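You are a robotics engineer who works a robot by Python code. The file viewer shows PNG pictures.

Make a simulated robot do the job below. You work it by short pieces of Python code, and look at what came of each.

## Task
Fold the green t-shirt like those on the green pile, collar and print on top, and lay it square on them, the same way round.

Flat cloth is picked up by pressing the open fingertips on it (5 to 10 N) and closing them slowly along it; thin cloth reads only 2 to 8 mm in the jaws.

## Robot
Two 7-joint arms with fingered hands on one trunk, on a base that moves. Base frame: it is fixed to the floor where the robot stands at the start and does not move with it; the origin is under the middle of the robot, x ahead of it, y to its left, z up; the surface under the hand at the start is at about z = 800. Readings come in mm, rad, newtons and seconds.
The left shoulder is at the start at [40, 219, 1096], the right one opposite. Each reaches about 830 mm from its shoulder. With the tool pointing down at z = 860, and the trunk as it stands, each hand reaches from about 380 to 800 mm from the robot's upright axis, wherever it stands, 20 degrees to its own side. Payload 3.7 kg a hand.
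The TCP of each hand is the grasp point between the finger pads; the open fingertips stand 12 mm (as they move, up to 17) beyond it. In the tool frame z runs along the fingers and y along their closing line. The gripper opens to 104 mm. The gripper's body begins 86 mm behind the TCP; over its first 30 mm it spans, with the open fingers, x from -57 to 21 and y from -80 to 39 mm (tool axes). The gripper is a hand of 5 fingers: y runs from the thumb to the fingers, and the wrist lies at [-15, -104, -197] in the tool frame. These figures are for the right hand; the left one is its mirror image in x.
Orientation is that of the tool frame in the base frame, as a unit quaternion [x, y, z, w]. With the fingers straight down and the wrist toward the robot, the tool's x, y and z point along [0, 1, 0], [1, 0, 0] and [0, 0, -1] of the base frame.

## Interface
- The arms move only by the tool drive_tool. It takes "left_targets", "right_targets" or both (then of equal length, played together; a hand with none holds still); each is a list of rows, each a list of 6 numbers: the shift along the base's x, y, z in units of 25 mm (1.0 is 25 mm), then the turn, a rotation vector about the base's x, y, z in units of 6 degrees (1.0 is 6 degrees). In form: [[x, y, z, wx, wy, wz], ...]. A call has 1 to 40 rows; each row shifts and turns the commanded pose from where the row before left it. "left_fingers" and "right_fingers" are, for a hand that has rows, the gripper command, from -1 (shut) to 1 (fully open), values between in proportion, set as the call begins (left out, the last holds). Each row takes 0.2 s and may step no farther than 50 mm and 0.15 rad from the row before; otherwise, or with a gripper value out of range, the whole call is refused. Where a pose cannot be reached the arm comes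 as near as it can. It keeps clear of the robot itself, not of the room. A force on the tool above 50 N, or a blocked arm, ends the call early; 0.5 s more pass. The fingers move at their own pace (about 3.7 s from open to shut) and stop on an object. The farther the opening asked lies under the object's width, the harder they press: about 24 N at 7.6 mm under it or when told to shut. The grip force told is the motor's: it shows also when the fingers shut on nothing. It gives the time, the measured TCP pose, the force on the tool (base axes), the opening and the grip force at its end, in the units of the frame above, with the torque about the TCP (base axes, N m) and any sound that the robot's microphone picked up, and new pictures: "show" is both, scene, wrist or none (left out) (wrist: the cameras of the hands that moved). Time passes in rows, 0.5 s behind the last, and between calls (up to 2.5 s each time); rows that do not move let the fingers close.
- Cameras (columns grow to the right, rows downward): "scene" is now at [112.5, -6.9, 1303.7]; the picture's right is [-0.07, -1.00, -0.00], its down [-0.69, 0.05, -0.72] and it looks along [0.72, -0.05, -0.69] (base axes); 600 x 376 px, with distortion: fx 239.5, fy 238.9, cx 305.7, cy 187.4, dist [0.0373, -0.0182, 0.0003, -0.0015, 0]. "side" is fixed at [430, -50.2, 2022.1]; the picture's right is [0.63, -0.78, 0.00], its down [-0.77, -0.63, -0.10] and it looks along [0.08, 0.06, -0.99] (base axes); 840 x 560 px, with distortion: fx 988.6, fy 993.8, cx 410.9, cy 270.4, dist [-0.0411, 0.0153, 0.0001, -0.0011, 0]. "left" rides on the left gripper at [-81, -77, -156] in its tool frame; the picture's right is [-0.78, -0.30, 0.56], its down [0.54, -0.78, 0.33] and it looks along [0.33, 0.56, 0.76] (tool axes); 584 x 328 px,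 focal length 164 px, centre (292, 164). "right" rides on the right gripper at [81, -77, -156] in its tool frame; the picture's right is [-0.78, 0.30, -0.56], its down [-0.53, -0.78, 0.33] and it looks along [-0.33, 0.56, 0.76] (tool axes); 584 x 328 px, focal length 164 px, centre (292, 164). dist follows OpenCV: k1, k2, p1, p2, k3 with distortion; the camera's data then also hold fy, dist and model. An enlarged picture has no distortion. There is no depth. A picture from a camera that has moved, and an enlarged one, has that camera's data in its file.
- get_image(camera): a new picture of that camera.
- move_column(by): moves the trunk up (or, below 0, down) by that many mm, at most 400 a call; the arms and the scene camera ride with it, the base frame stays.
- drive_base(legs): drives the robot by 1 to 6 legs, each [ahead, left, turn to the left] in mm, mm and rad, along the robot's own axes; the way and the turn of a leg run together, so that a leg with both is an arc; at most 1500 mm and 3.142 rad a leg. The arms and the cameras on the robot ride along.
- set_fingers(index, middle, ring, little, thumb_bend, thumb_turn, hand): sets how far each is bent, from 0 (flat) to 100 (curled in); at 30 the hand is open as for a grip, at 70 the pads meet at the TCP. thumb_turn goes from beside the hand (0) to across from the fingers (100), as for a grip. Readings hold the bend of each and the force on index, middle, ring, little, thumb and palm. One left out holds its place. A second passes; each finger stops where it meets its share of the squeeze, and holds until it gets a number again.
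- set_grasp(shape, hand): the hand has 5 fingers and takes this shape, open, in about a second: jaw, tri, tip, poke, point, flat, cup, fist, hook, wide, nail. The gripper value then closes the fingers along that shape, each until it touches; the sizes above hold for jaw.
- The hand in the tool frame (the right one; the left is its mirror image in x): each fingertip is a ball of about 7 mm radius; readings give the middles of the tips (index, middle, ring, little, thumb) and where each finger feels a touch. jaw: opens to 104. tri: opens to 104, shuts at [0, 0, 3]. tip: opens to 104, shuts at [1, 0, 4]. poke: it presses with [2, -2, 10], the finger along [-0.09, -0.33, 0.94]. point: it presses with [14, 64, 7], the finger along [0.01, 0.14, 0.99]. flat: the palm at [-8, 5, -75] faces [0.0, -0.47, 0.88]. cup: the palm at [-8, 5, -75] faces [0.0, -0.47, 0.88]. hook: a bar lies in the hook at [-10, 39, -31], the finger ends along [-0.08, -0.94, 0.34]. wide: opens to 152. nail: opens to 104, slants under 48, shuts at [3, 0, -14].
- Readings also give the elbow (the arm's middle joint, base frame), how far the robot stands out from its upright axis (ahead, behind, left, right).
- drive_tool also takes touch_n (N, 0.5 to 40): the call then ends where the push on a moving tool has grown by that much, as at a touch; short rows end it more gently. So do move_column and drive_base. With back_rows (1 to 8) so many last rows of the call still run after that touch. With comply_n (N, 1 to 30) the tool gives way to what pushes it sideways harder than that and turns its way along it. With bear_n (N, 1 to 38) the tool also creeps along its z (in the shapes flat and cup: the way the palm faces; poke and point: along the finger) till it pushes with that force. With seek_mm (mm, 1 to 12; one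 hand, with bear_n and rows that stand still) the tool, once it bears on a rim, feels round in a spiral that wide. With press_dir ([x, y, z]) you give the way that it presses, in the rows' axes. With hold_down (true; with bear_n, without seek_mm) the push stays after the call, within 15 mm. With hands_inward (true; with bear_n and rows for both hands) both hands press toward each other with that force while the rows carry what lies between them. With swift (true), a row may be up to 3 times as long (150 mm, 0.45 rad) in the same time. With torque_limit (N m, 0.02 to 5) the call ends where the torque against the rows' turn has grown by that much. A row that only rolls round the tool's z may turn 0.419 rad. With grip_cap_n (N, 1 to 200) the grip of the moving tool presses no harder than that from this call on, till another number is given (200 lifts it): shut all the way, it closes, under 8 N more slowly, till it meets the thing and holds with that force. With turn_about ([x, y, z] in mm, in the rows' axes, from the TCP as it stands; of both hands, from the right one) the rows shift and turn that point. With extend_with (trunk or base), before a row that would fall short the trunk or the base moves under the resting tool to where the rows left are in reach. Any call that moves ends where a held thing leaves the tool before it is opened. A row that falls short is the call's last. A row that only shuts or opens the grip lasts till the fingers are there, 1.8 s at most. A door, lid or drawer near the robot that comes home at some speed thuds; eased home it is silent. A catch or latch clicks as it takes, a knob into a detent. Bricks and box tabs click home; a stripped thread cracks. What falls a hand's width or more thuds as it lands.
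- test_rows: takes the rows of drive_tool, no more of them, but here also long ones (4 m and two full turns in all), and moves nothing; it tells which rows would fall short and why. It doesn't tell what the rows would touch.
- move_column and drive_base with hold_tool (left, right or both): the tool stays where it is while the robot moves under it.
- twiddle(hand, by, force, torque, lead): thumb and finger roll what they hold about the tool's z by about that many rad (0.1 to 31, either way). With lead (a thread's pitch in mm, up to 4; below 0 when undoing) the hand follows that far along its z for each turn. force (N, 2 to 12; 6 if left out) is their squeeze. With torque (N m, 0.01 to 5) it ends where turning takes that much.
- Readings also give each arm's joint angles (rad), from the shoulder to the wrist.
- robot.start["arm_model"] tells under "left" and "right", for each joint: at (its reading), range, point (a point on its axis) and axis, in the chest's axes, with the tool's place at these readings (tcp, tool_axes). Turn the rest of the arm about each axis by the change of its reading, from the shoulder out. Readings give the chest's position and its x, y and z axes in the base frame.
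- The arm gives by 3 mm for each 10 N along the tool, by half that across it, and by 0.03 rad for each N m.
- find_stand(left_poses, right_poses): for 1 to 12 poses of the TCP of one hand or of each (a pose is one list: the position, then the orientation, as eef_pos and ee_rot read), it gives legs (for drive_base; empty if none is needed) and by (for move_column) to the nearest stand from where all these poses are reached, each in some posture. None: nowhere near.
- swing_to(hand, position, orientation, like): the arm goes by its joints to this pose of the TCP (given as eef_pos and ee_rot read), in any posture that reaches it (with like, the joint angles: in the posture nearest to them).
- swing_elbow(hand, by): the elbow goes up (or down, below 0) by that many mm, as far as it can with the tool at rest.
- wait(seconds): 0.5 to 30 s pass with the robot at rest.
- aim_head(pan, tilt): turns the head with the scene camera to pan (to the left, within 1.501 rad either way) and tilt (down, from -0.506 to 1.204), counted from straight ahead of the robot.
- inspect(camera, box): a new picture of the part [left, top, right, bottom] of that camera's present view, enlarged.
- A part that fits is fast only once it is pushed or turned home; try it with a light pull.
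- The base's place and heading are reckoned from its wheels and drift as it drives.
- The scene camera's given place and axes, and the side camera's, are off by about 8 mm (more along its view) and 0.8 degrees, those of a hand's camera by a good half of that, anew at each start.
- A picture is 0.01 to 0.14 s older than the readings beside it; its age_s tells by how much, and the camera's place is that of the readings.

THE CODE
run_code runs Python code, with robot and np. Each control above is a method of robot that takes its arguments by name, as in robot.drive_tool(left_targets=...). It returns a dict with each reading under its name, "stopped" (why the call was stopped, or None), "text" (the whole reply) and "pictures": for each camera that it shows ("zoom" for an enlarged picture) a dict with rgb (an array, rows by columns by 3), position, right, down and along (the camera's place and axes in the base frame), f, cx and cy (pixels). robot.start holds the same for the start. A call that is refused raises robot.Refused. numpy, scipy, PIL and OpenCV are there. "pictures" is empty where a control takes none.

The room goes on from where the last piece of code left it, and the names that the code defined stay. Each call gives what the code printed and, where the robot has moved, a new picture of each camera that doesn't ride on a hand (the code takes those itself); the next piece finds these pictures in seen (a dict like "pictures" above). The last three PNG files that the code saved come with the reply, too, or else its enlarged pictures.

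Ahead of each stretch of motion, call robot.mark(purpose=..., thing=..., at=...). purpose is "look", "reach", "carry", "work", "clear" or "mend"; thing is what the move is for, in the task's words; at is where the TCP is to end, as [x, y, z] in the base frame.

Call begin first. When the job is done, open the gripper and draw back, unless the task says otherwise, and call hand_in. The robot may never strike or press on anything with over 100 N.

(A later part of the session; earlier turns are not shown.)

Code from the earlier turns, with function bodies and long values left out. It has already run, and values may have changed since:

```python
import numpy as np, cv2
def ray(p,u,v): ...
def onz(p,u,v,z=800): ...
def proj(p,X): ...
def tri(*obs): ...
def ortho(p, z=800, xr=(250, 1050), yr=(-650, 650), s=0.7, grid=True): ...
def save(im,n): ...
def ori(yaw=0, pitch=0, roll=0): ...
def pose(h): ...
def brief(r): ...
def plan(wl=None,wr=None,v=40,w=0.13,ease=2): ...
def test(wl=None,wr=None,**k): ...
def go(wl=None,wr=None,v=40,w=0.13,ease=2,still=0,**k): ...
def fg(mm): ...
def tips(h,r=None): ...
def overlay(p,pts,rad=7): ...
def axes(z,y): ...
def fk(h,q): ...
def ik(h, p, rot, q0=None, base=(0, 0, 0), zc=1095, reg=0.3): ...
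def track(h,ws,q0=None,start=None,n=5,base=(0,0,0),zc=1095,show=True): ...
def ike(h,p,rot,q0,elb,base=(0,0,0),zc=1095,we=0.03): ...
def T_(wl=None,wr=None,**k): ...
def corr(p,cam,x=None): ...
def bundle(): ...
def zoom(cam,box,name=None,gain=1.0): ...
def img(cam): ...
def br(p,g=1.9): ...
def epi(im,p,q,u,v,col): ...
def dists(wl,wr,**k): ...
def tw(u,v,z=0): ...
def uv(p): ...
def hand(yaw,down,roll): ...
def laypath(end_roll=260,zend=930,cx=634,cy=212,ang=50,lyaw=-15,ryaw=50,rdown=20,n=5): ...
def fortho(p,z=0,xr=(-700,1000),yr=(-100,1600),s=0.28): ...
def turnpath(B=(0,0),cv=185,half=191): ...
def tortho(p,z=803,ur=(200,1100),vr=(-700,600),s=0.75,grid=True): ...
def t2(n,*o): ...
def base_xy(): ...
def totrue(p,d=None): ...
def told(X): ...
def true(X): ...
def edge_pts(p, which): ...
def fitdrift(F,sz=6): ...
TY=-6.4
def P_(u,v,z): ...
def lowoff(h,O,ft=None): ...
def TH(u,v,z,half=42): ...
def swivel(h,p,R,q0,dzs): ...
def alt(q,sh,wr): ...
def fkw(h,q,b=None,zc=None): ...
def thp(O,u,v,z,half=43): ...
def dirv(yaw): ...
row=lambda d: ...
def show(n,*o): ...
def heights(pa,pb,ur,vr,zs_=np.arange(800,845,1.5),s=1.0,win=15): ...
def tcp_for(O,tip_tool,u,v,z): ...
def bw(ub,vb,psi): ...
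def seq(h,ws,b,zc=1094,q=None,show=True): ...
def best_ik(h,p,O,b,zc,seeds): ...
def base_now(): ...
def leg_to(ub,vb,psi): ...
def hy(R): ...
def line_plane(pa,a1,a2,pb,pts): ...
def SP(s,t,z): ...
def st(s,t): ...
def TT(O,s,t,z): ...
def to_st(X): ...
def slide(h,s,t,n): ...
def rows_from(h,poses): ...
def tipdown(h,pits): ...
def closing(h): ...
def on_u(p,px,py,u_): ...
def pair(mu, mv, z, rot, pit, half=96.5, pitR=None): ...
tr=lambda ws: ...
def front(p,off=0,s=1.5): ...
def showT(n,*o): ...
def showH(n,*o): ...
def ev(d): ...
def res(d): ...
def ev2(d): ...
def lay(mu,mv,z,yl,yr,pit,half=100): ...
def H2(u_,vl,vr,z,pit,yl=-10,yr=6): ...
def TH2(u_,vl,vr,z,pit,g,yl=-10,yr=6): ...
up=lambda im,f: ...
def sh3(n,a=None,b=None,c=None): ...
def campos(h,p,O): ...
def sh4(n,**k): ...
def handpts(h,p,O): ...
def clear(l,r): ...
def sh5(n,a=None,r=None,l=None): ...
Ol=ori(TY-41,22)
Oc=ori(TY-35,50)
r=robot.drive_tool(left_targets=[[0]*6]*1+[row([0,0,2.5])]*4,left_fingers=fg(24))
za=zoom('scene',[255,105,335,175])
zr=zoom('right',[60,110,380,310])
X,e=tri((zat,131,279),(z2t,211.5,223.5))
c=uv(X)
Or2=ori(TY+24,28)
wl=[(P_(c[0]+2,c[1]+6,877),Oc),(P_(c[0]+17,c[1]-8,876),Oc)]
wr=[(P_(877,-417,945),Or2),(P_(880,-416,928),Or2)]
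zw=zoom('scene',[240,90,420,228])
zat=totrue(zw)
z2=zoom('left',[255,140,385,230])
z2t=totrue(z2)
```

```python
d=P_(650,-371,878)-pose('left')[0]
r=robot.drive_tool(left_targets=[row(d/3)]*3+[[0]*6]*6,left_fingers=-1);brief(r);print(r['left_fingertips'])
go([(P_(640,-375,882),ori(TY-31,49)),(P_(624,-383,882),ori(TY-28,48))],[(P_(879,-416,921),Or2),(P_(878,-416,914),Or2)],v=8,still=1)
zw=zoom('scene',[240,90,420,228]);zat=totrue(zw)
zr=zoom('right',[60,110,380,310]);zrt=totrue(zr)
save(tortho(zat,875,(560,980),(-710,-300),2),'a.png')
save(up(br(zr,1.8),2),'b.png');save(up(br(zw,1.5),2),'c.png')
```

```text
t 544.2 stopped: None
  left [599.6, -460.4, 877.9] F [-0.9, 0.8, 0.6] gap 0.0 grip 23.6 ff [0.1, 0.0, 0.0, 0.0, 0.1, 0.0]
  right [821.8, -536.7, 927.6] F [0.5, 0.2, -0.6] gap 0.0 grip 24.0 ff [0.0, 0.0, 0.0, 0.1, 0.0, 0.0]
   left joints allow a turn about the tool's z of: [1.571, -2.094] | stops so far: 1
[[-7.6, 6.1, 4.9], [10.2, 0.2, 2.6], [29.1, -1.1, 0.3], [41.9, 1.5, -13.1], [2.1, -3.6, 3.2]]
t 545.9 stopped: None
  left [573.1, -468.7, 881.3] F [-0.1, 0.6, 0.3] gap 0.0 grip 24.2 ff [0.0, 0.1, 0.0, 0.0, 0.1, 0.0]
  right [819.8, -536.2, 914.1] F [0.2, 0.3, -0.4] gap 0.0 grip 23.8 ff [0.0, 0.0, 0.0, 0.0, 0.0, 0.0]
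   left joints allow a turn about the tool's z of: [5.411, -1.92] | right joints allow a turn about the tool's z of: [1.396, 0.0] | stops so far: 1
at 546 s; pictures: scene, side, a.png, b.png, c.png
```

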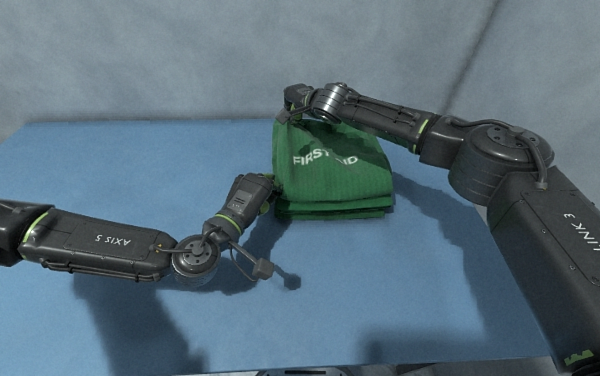

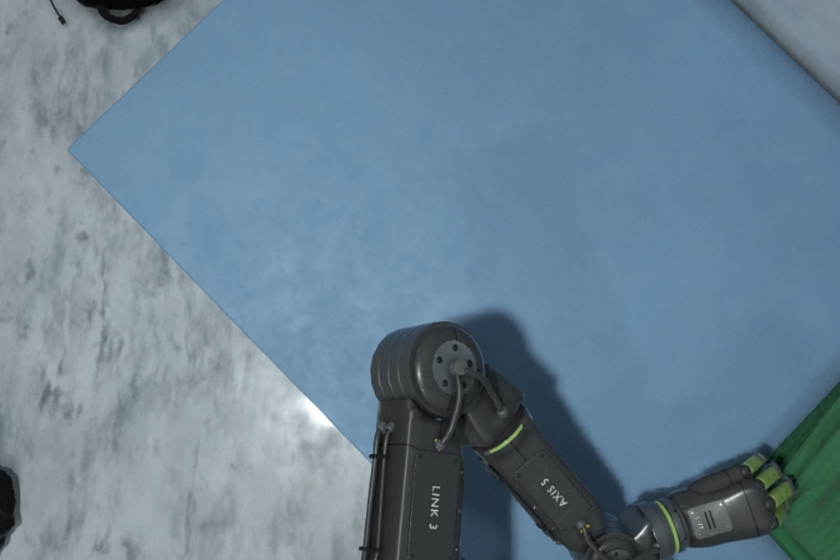

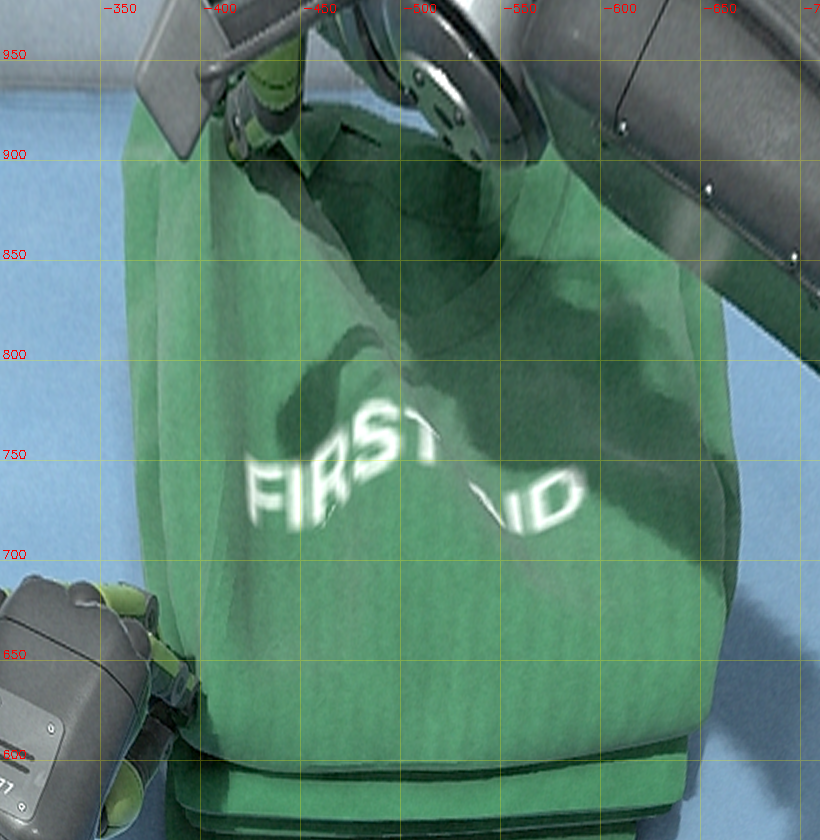

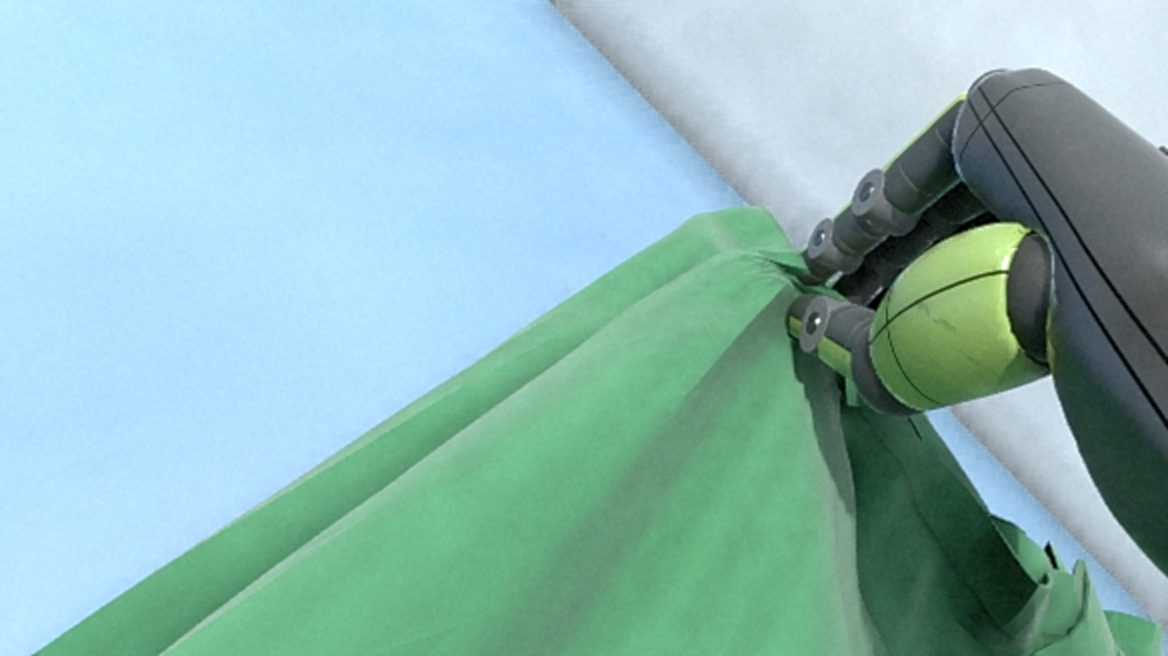

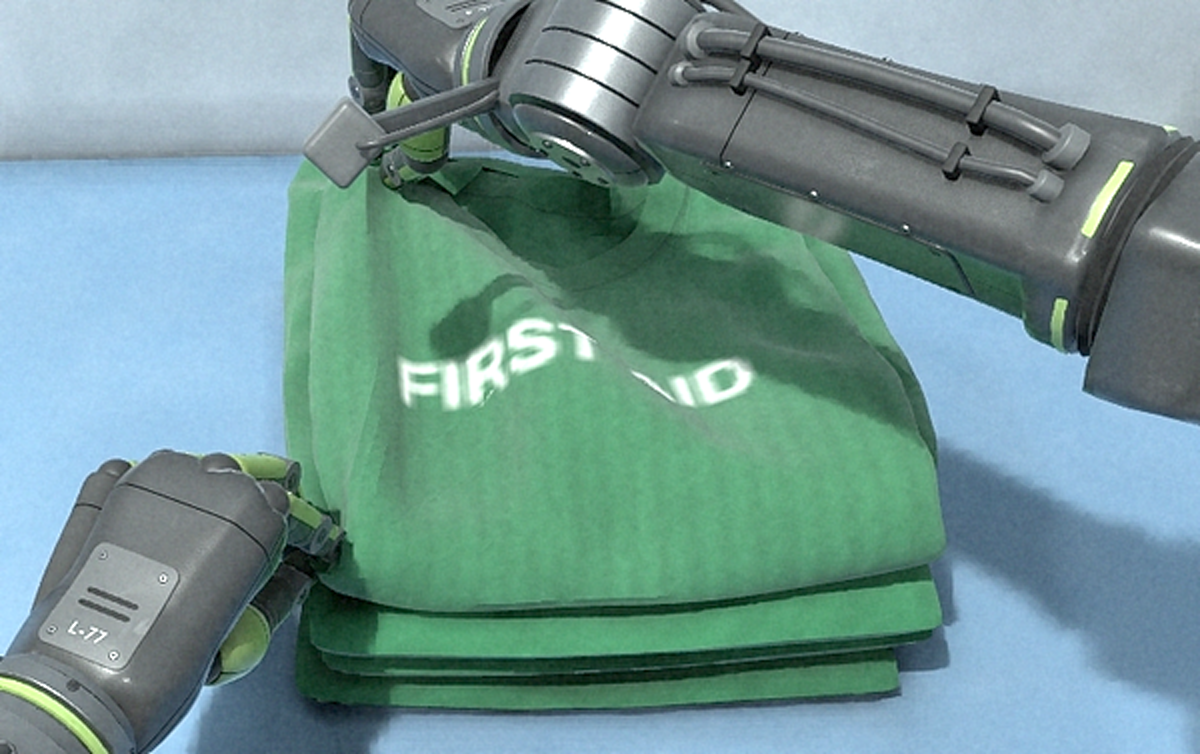

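```python
Or3=ori(TY+24,30)
g=26
def thumb_pose(O,g,u,v,z): return (P_(u,v,z)-O.apply([0,-(g/2+7.5),2.7]),O)
print(uv(true(tips('right')[4])))
t=T_(None,[(P_(881,-417,902),Or3),thumb_pose(Or3,g,872,-420,893),thumb_pose(ori(TY+22,34),g,905,-416,893),thumb_pose(ori(TY+20,34),g,908,-420,925)])
robot.mark(purpose='carry',thing='left shoulder of the green t-shirt',at=list(map(float,P_(881,-417,902))))
go(None,[(P_(881,-417,902),Or3)],v=5,still=1,touch_n=3)
th=uv(true(tips('right')[4]));print(th)
zr=zoom('right',[170,130,350,260]);zrt=totrue(zr)
save(up(br(zr,1.8),2),'b.png')
```

```text
[ 867.69 -421.22  905.74]
4 4 every row is in reach
t 547.5 stopped: None
  left [573.2, -468.7, 881.3] F [-0.3, 0.6, 0.4] gap 0.0 grip 24.1 ff [0.1, 0.0, 0.0, 0.0, 0.0, 0.1]
  right [822.4, -538.0, 902.2] F [-0.2, 0.5, -0.6] gap 0.0 grip 23.8 ff [0.0, 0.0, 0.0, 0.0, 0.0, 0.1]
   right joints allow a turn about the tool's z of: [1.396, 0.0] | stops so far: 1
[ 870.78 -422.59  893.48]
at 548 s; pictures: scene, side, b.png
```

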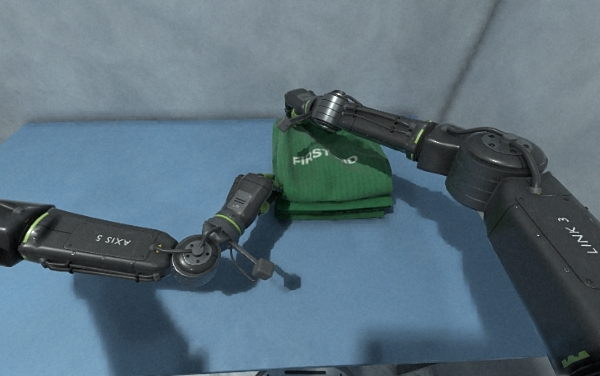

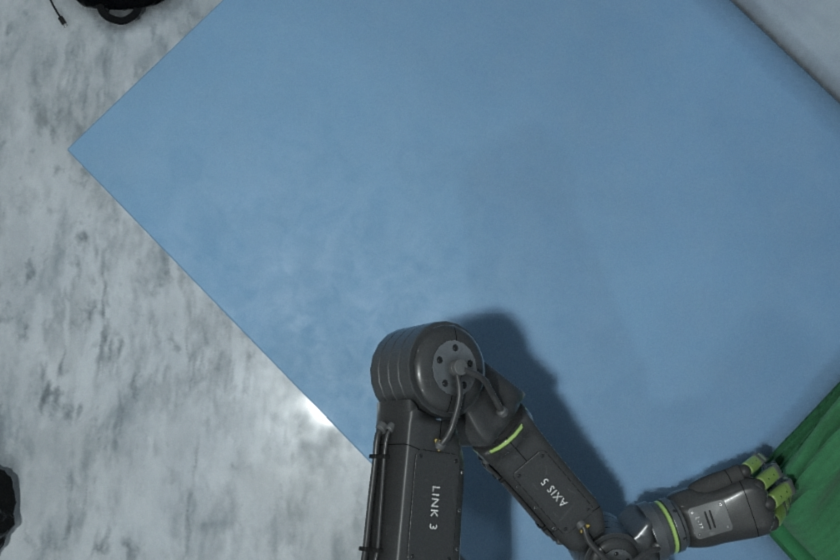

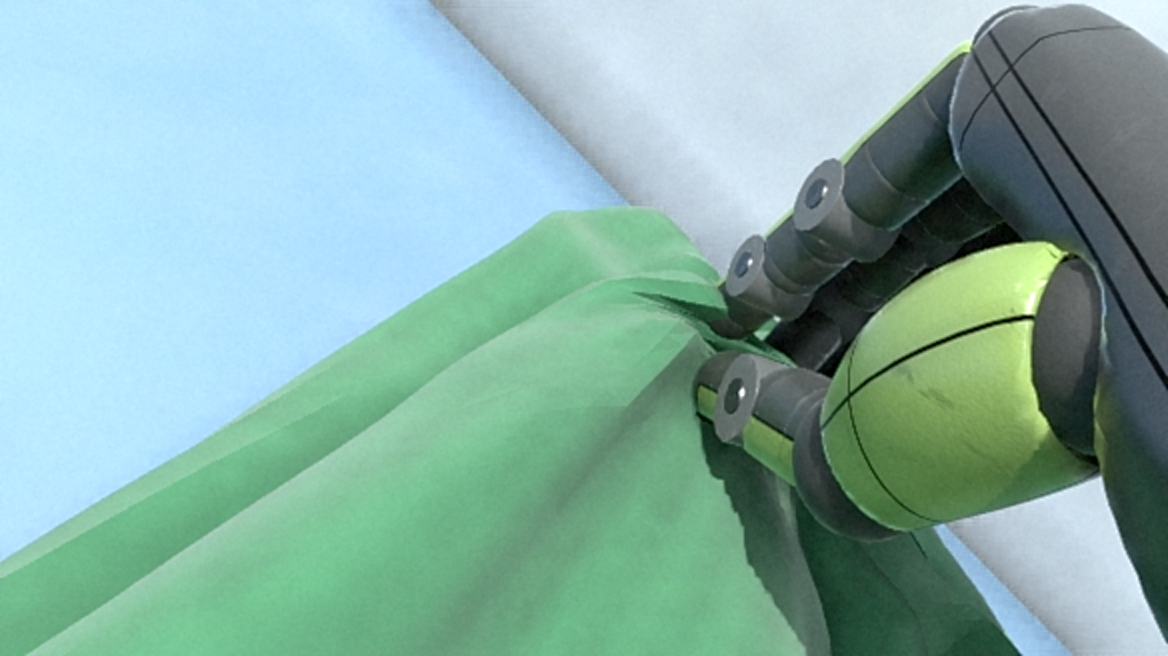

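```python
robot.mark(purpose='clear',thing='left shoulder of the green t-shirt',at=list(map(float,P_(915,-430,950))))
p,O=thumb_pose(Or3,g,872,-422,888)
d=p-pose('right')[0]
r=robot.drive_tool(right_targets=[row(d/5)]*5,right_fingers=fg(g));brief(r)
go(None,[thumb_pose(ori(TY+22,33),g,888,-420,889),thumb_pose(ori(TY+20,35),g,903,-419,891)],v=8)
go(None,[thumb_pose(ori(TY+19,35),g,908,-422,920),thumb_pose(ori(TY+16,35),g,895,-470,950)],v=18,still=1)
zw=zoom('scene',[240,90,420,228]);zat=totrue(zw)
zr=zoom('right',[60,110,380,310]);zrt=totrue(zr)
save(tortho(zat,880,(560,980),(-710,-300),2),'a.png')
save(up(br(zr,1.8),2),'b.png');save(up(br(zw,1.5),2),'c.png')
```

```text
t 549.1 stopped: None
  left [573.1, -468.7, 881.3] F [-0.5, 0.8, 0.3] gap 0.0 grip 23.6 ff [0.0, 0.0, 0.0, 0.1, 0.0, 0.0]
  right [828.9, -536.6, 900.8] F [0.2, 0.1, -0.6] gap 27.8 grip 0.0 ff [0.0, 0.0, 0.0, 0.0, 0.1, 0.0]
   right joints allow a turn about the tool's z of: [1.222, 0.0] | stops so far: 1
t 550.8 stopped: None
  left [573.2, -468.7, 881.3] F [-0.6, 0.5, 0.3] gap 0.0 grip 24.3 ff [0.0, 0.0, 0.1, 0.0, 0.1, 0.0]
  right [859.5, -538.6, 905.3] F [0.4, 0.3, -0.6] gap 27.8 grip 0.0 ff [0.1, 0.1, 0.0, 0.1, 0.1, 0.0]
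   right joints allow a turn about the tool's z of: [1.047, 0.0] | stops so far: 1
t 552.8 stopped: None
  left [573.1, -469.0, 881.3] F [-0.8, 0.6, 0.6] gap 0.0 grip 24.4 ff [0.1, 0.0, 0.0, 0.0, 0.0, 0.1]
  right [843.8, -590.2, 963.8] F [1.1, 0.3, -0.7] gap 27.8 grip 0.1 ff [0.1, 0.0, 0.1, 0.0, 0.0, 0.1]
   right joints allow a turn about the tool's z of: [1.222, -0.175] | stops so far: 1
at 553 s; pictures: scene, side, a.png, b.png, c.png
```

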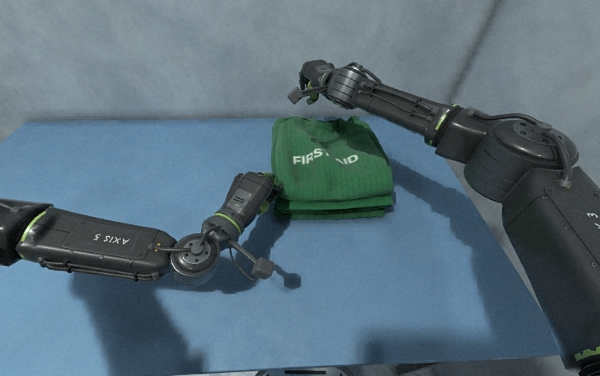

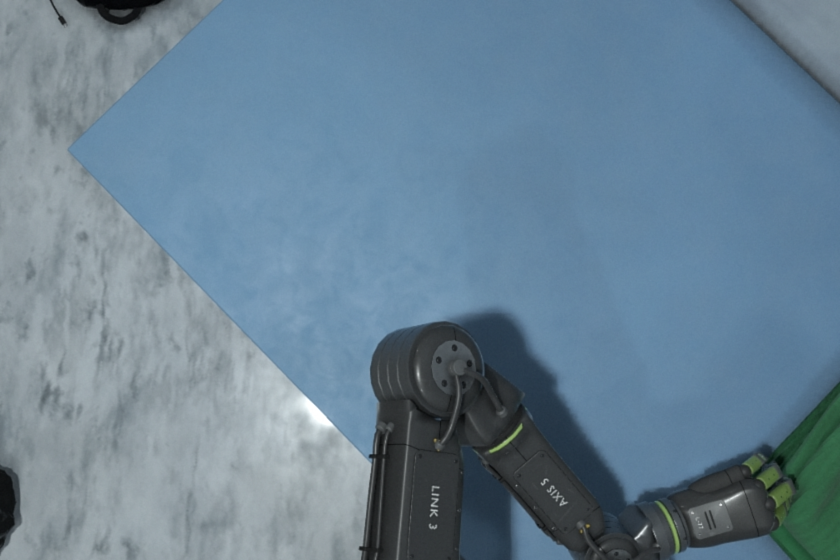

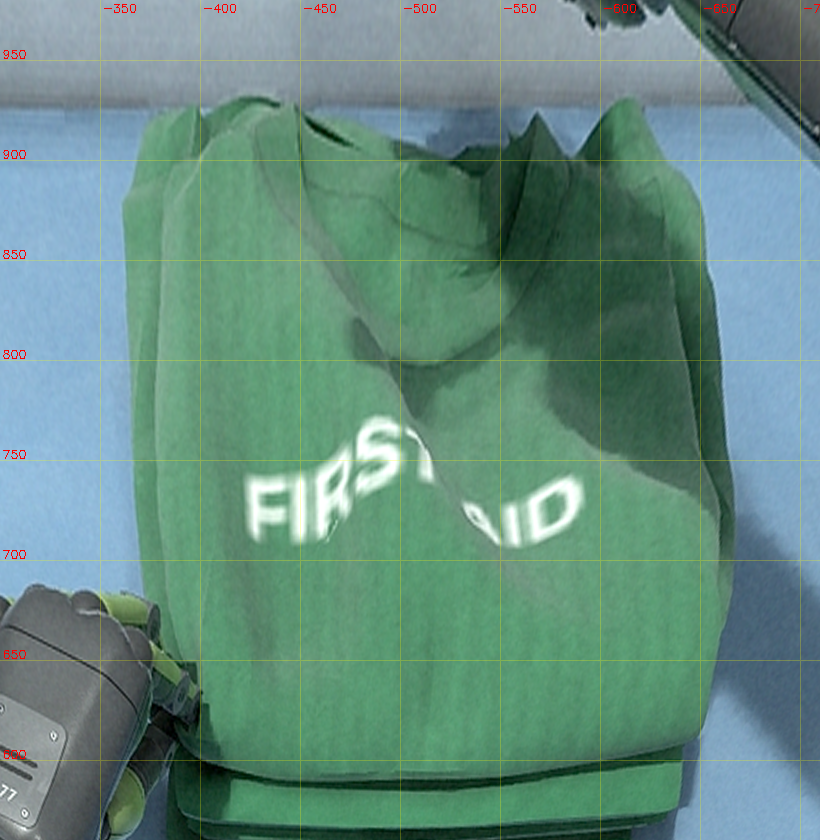

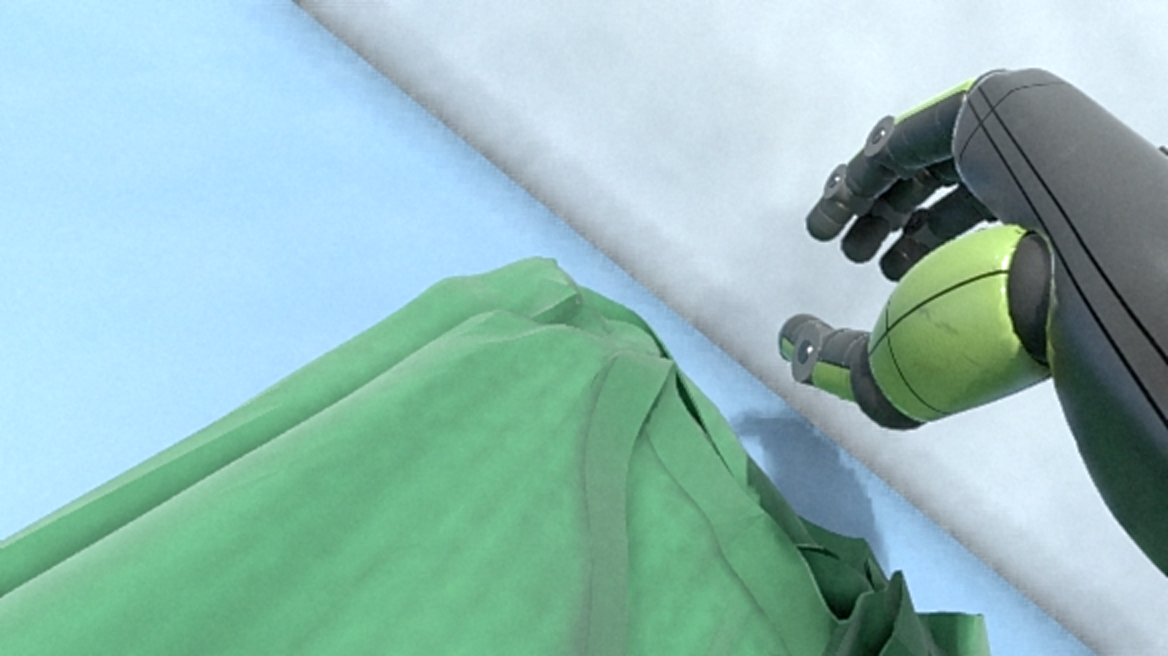

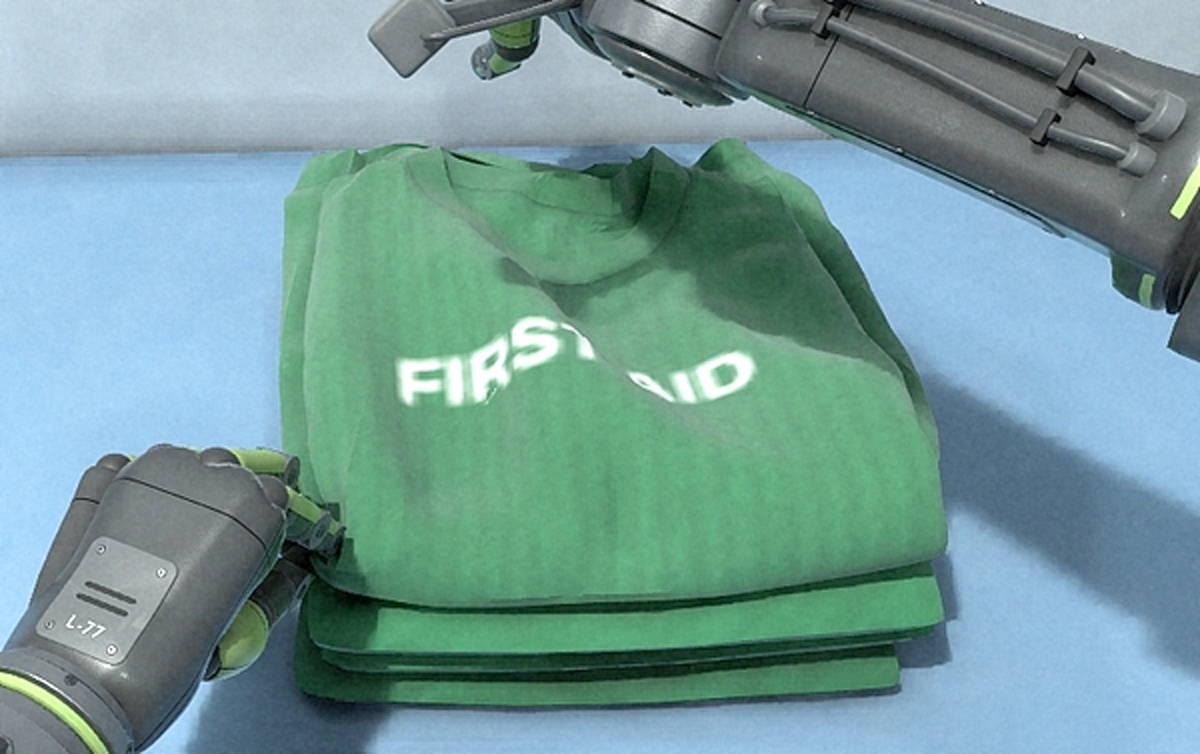

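```python
Os=ori(TY+0,20)
wr=[(P_(870,-535,955),ori(TY+8,28)),(P_(835,-578,925),Os)]
t=T_(None,wr+[(P_(835,-578,888),Os),(P_(870,-603,886),ori(TY,26))])
robot.mark(purpose='reach',thing='right shoulder of the green t-shirt',at=list(map(float,P_(835,-578,890))))
go(None,wr,v=25,right_fingers=fg(8),still=1)
zw=zoom('scene',[255,100,405,210]);zat=totrue(zw)
zr=zoom('right',[0,90,380,328]);zrt=totrue(zr)
save(np.hstack([tortho(p,885,(620,980),(-710,-340),2) for p in (zat,zrt)]),'a.png')
save(up(br(zr,1.6),2),'b.png');save(up(br(zw,1.5),2),'c.png')
```

```text
8 8 every row is in reach
t 555.1 stopped: None
  left [573.1, -469.2, 881.3] F [-0.6, 0.2, 0.5] gap 0.0 grip 24.1 ff [0.0, 0.0, 0.1, 0.1, 0.0, 0.1]
  right [754.6, -691.2, 924.3] F [0.3, 0.4, -0.5] gap 8.7 grip 0.0 ff [0.0, 0.1, 0.0, 0.0, 0.0, 0.0]
   right joints allow a turn about the tool's z of: [1.571, -0.524] | stops so far: 1
at 555 s; pictures: scene, side, a.png, b.png, c.png
```

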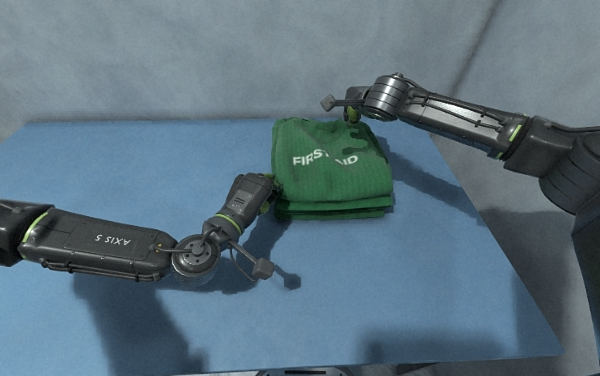

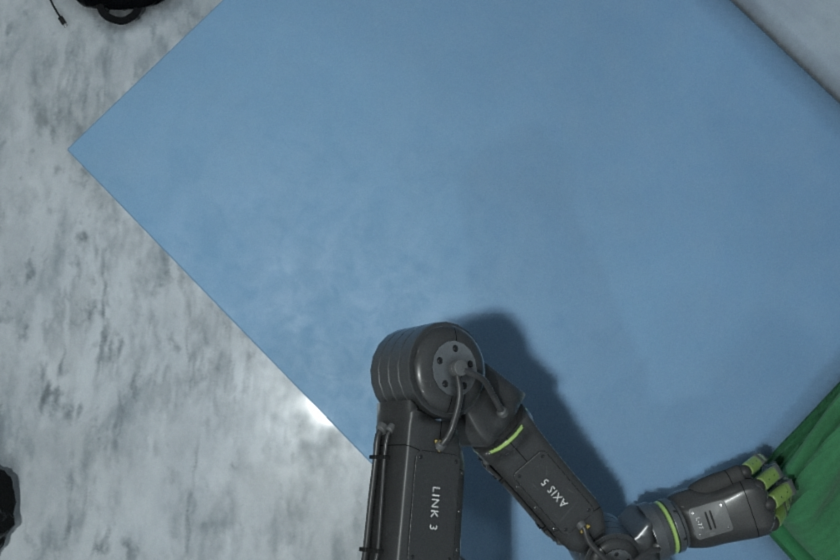

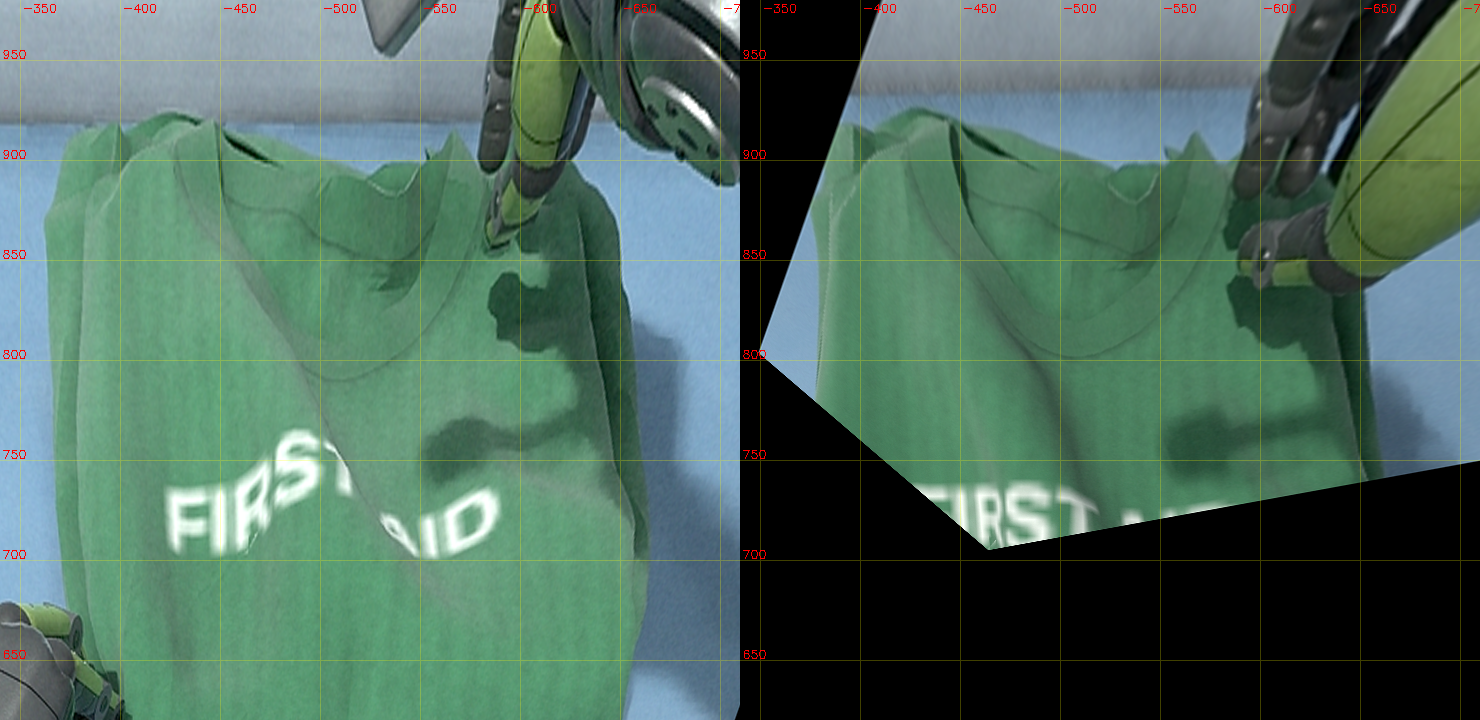

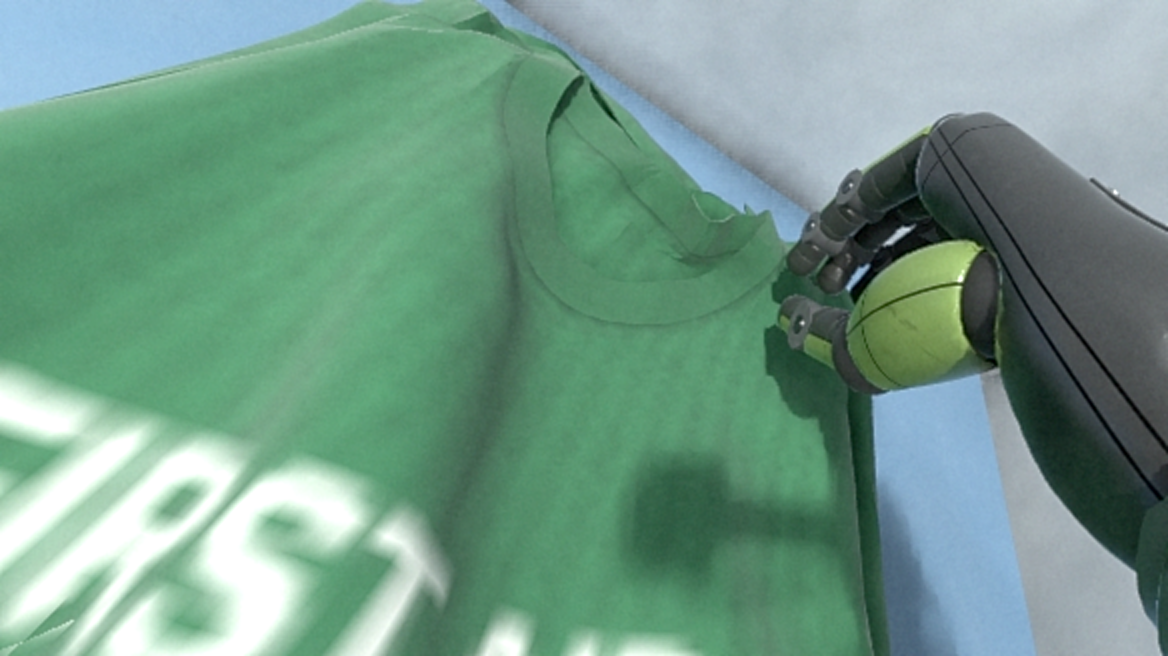

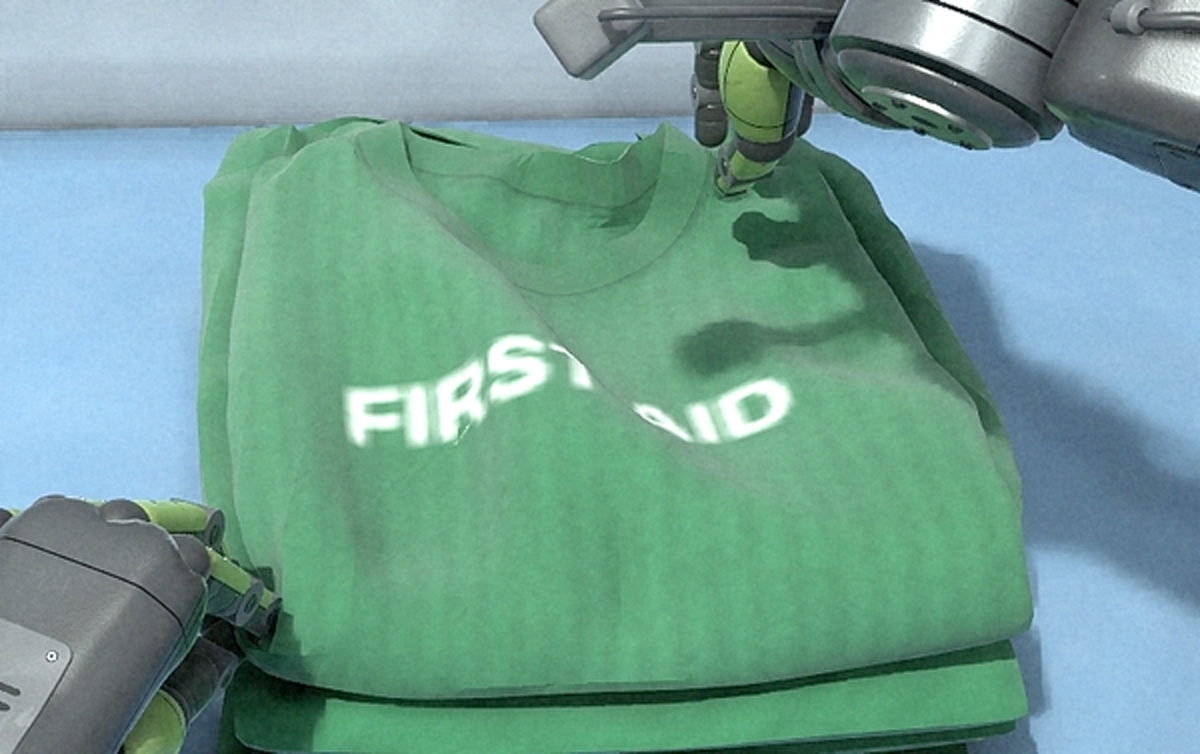

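```python
sh5('S top',(512,335),(330,463),None)
sh5('T top left',(552,345),(362,545),None)
sh5('R top',(462,378),(232,440),None)
sh5('I top',(415,390),(80,395),None)
sh5('collar front',(560,293),(650,323),None)
sh5('L neck pt',(400,122),(581,72),None)
sh5('L neck seam',(358,135),(530,57),None)
sh5('R neck pt',(665,122),(768,210),None)
sh5('back collar dip',(605,163),(712,222),None)
sh5('cam shadow',(708,345),(675,512),None)
sh5('thumb shadow',(733,228),(765,335),None)
sh5('L corner',(290,125),(482,3),None)
```

```text
S top [ 735.1 -484.7  909.1] [0.4 0.4]
T top left [ 725.1 -498.5  912. ] [0.3 0.3]
R top [ 737.3 -465.7  888. ] [1.6 1.6]
I top [ 734.6 -444.9  887.9] [5.3 5.3]
collar front [ 821.9 -525.1  864.7] [12.6 12.6]
L neck pt [ 909.4 -447.2  891.5] [1. 1.]
L neck seam [ 896.3 -428.8  892.6] [0.2 0.2]
R neck pt [ 911.7 -566.7  886.5] [0.1 0.1]
back collar dip [ 867.6 -535.8  894.9] [1.5 1.5]
cam shadow [ 755.8 -564.7  886.2] [1.9 1.9]
thumb shadow [ 836.6 -586.1  881.8] [0. 0.]
L corner [ 907.3 -398.5  892.7] [1.3 1.3]
at 555 s; pictures: none, as the robot has not moved
```

```python
Os=ori(TY+0,12)
wr=[(P_(806,-572,900),Os),(P_(804,-572,883),Os)]
t=T_(None,wr+[(P_(816,-592,882),Os)])
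go(None,wr,v=14,touch_n=3)
robot.mark(purpose='work',thing='crease in the green t-shirt, smoothed out',at=list(map(float,P_(816,-592,882))))
go(None,[(P_(816,-592,882),Os)],v=6,still=1)
zw=zoom('scene',[255,100,405,210]);zat=totrue(zw)
zr=zoom('right',[0,90,380,328]);zrt=totrue(zr)
save(np.hstack([tortho(p,885,(580,980),(-710,-340),2) for p in (zat,zrt)]),'a.png')
save(up(br(zr,1.6),2),'b.png');save(up(br(zw,1.5),2),'c.png')
```

```text
4 4 every row is in reach
t 558.1 stopped: None
  left [573.0, -469.2, 881.4] F [-0.5, 0.6, 0.7] gap 0.0 grip 24.4 ff [0.1, 0.0, 0.0, 0.0, 0.0, 0.0]
  right [725.0, -680.4, 883.4] F [-0.2, 0.1, 0.0] gap 8.5 grip 0.1 ff [0.1, 0.1, 0.0, 0.0, 0.0, 0.0]
   right joints allow a turn about the tool's z of: [1.571, -1.571] | stops so far: 1
t 559.6 stopped: None
  left [573.0, -469.1, 881.3] F [-0.6, 0.7, 0.4] gap 0.0 grip 24.1 ff [0.0, 0.1, 0.0, 0.0, 0.0, 0.0]
  right [734.0, -702.3, 882.5] F [-0.7, 1.6, 0.6] gap 9.2 grip 0.0 ff [0.0, 0.0, 0.0, 0.0, 0.0, 0.0]
   right joints allow a turn about the tool's z of: [1.571, -1.396] | stops so far: 1
at 560 s; pictures: scene, side, a.png, b.png, c.png
```

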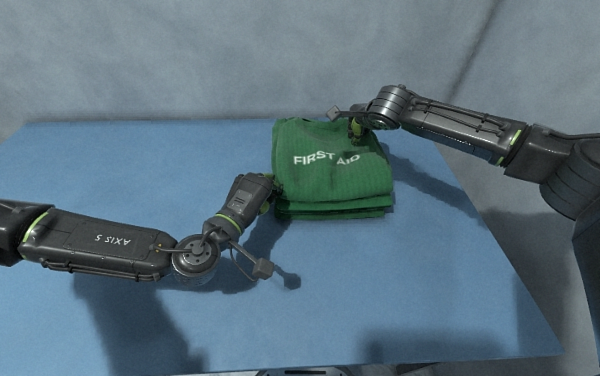

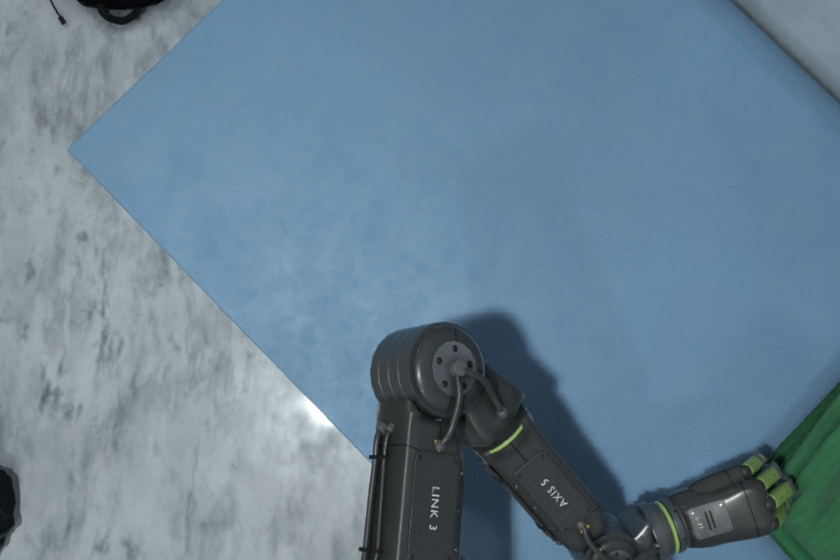

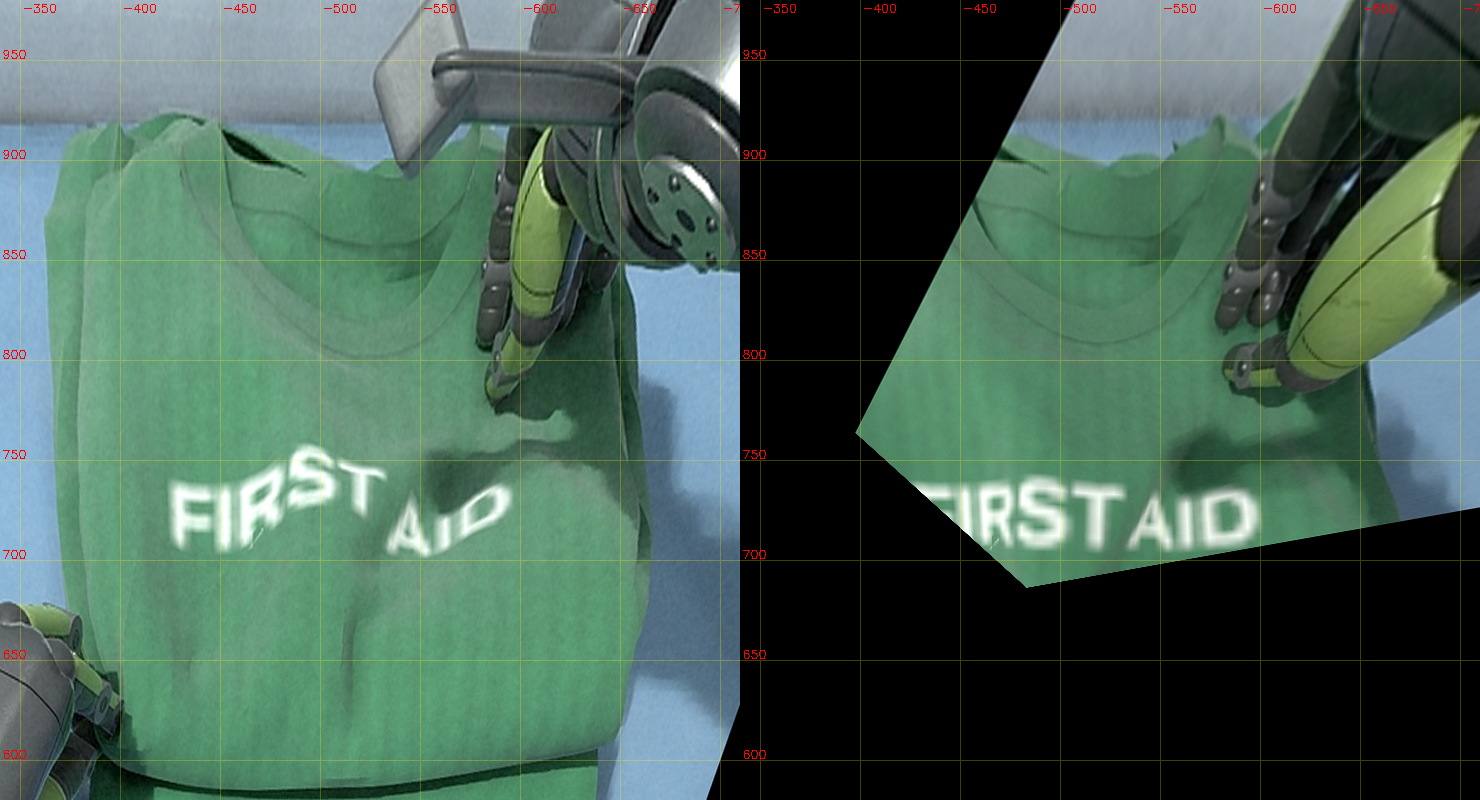

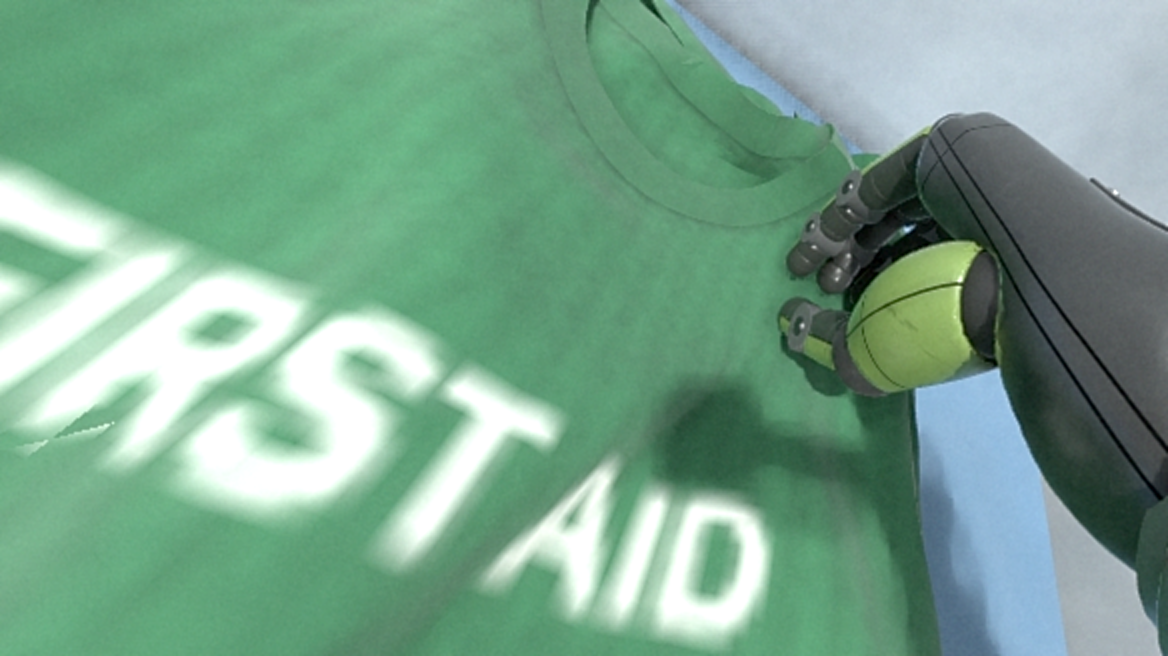

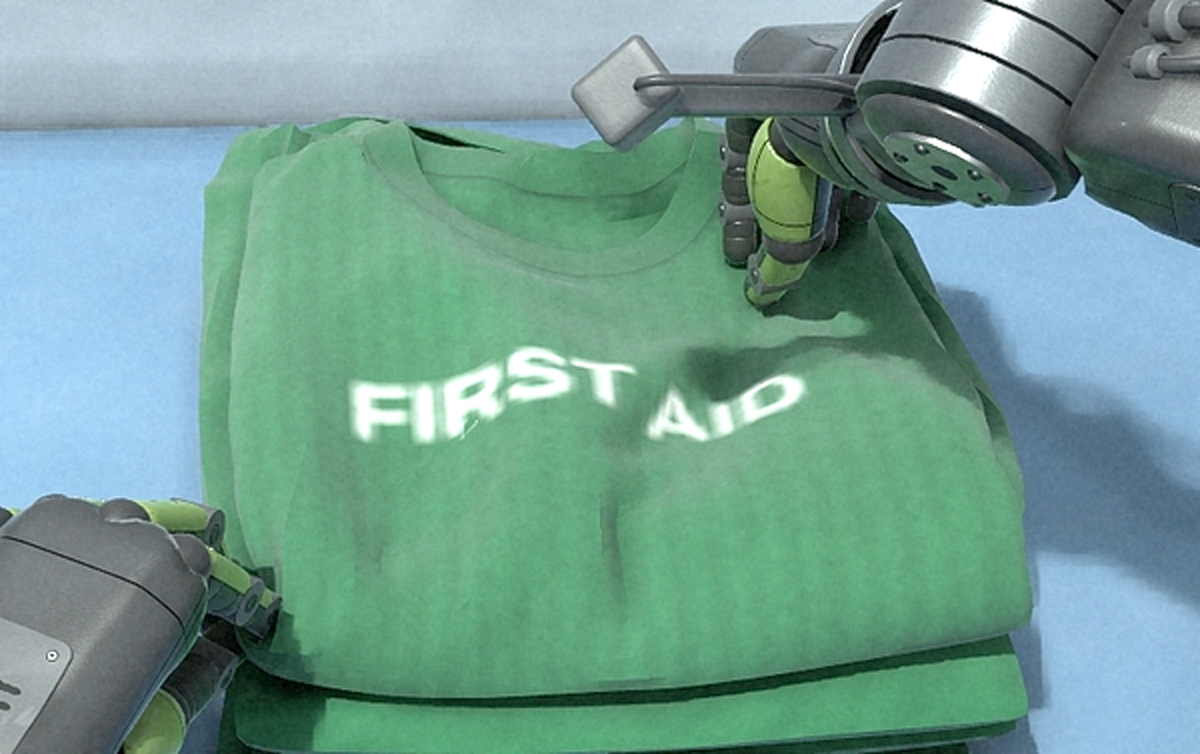

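```python
robot.mark(purpose='clear',thing='green t-shirt',at=list(map(float,P_(790,-670,950))))
dl=P_(621,-376,879)-pose('left')[0]
r=robot.drive_tool(left_targets=[row(dl/5)]*5,right_targets=[row([0,0,4])]*5,left_fingers=fg(32));brief(r)
go([(P_(612,-345,881),ori(TY-30,48)),(P_(615,-305,915),ori(TY-35,42))],[(P_(808,-615,930),ori(TY+8,14)),(P_(770,-690,950),ori(TY+25,18))],v=20,still=1)
zw=zoom('scene',[245,100,415,228]);zat=totrue(zw)
zr=zoom('right',[0,90,380,328]);zrt=totrue(zr)
z2=zoom('left',[245,60,505,260]);z2t=totrue(z2)
save(np.hstack([tortho(p,875,(560,980),(-710,-330),2) for p in (zat,zrt)]),'a.png')
save(np.vstack([up(br(zr,1.6),1.7),up(br(z2,1.7),1.7)]),'b.png');save(up(br(zw,1.5),2),'c.png')
```

```text
t 561.3 stopped: None
  left [569.9, -461.7, 879.2] F [-1.2, 0.7, 0.2] gap 33.1 grip 0.1 ff [0.0, 0.0, 0.1, 0.0, 0.2, 0.1]
  right [733.9, -702.4, 902.2] F [-0.3, 0.5, -0.7] gap 9.4 grip 0.1 ff [0.1, 0.0, 0.0, 0.0, 0.1, 0.0]
   left joints allow a turn about the tool's z of: [5.411, -1.92] | right joints allow a turn about the tool's z of: [1.571, -1.396] | stops so far: 1
t 564.2 stopped: None
  left [575.0, -390.4, 914.7] F [-1.1, 0.6, 0.0] gap 32.0 grip 0.0 ff [0.0, 0.0, 0.0, 0.0, 0.0, 0.1]
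  right [675.1, -792.8, 950.5] F [0.1, 0.2, -0.8] gap 9.4 grip 0.0 ff [0.0, 0.0, 0.0, 0.1, 0.0, 0.0]
   left joints allow a turn about the tool's z of: [5.061, -1.92] | right joints allow a turn about the tool's z of: [2.967, -1.396] | stops so far: 1
at 564 s; pictures: scene, side, a.png, b.png, c.png
```

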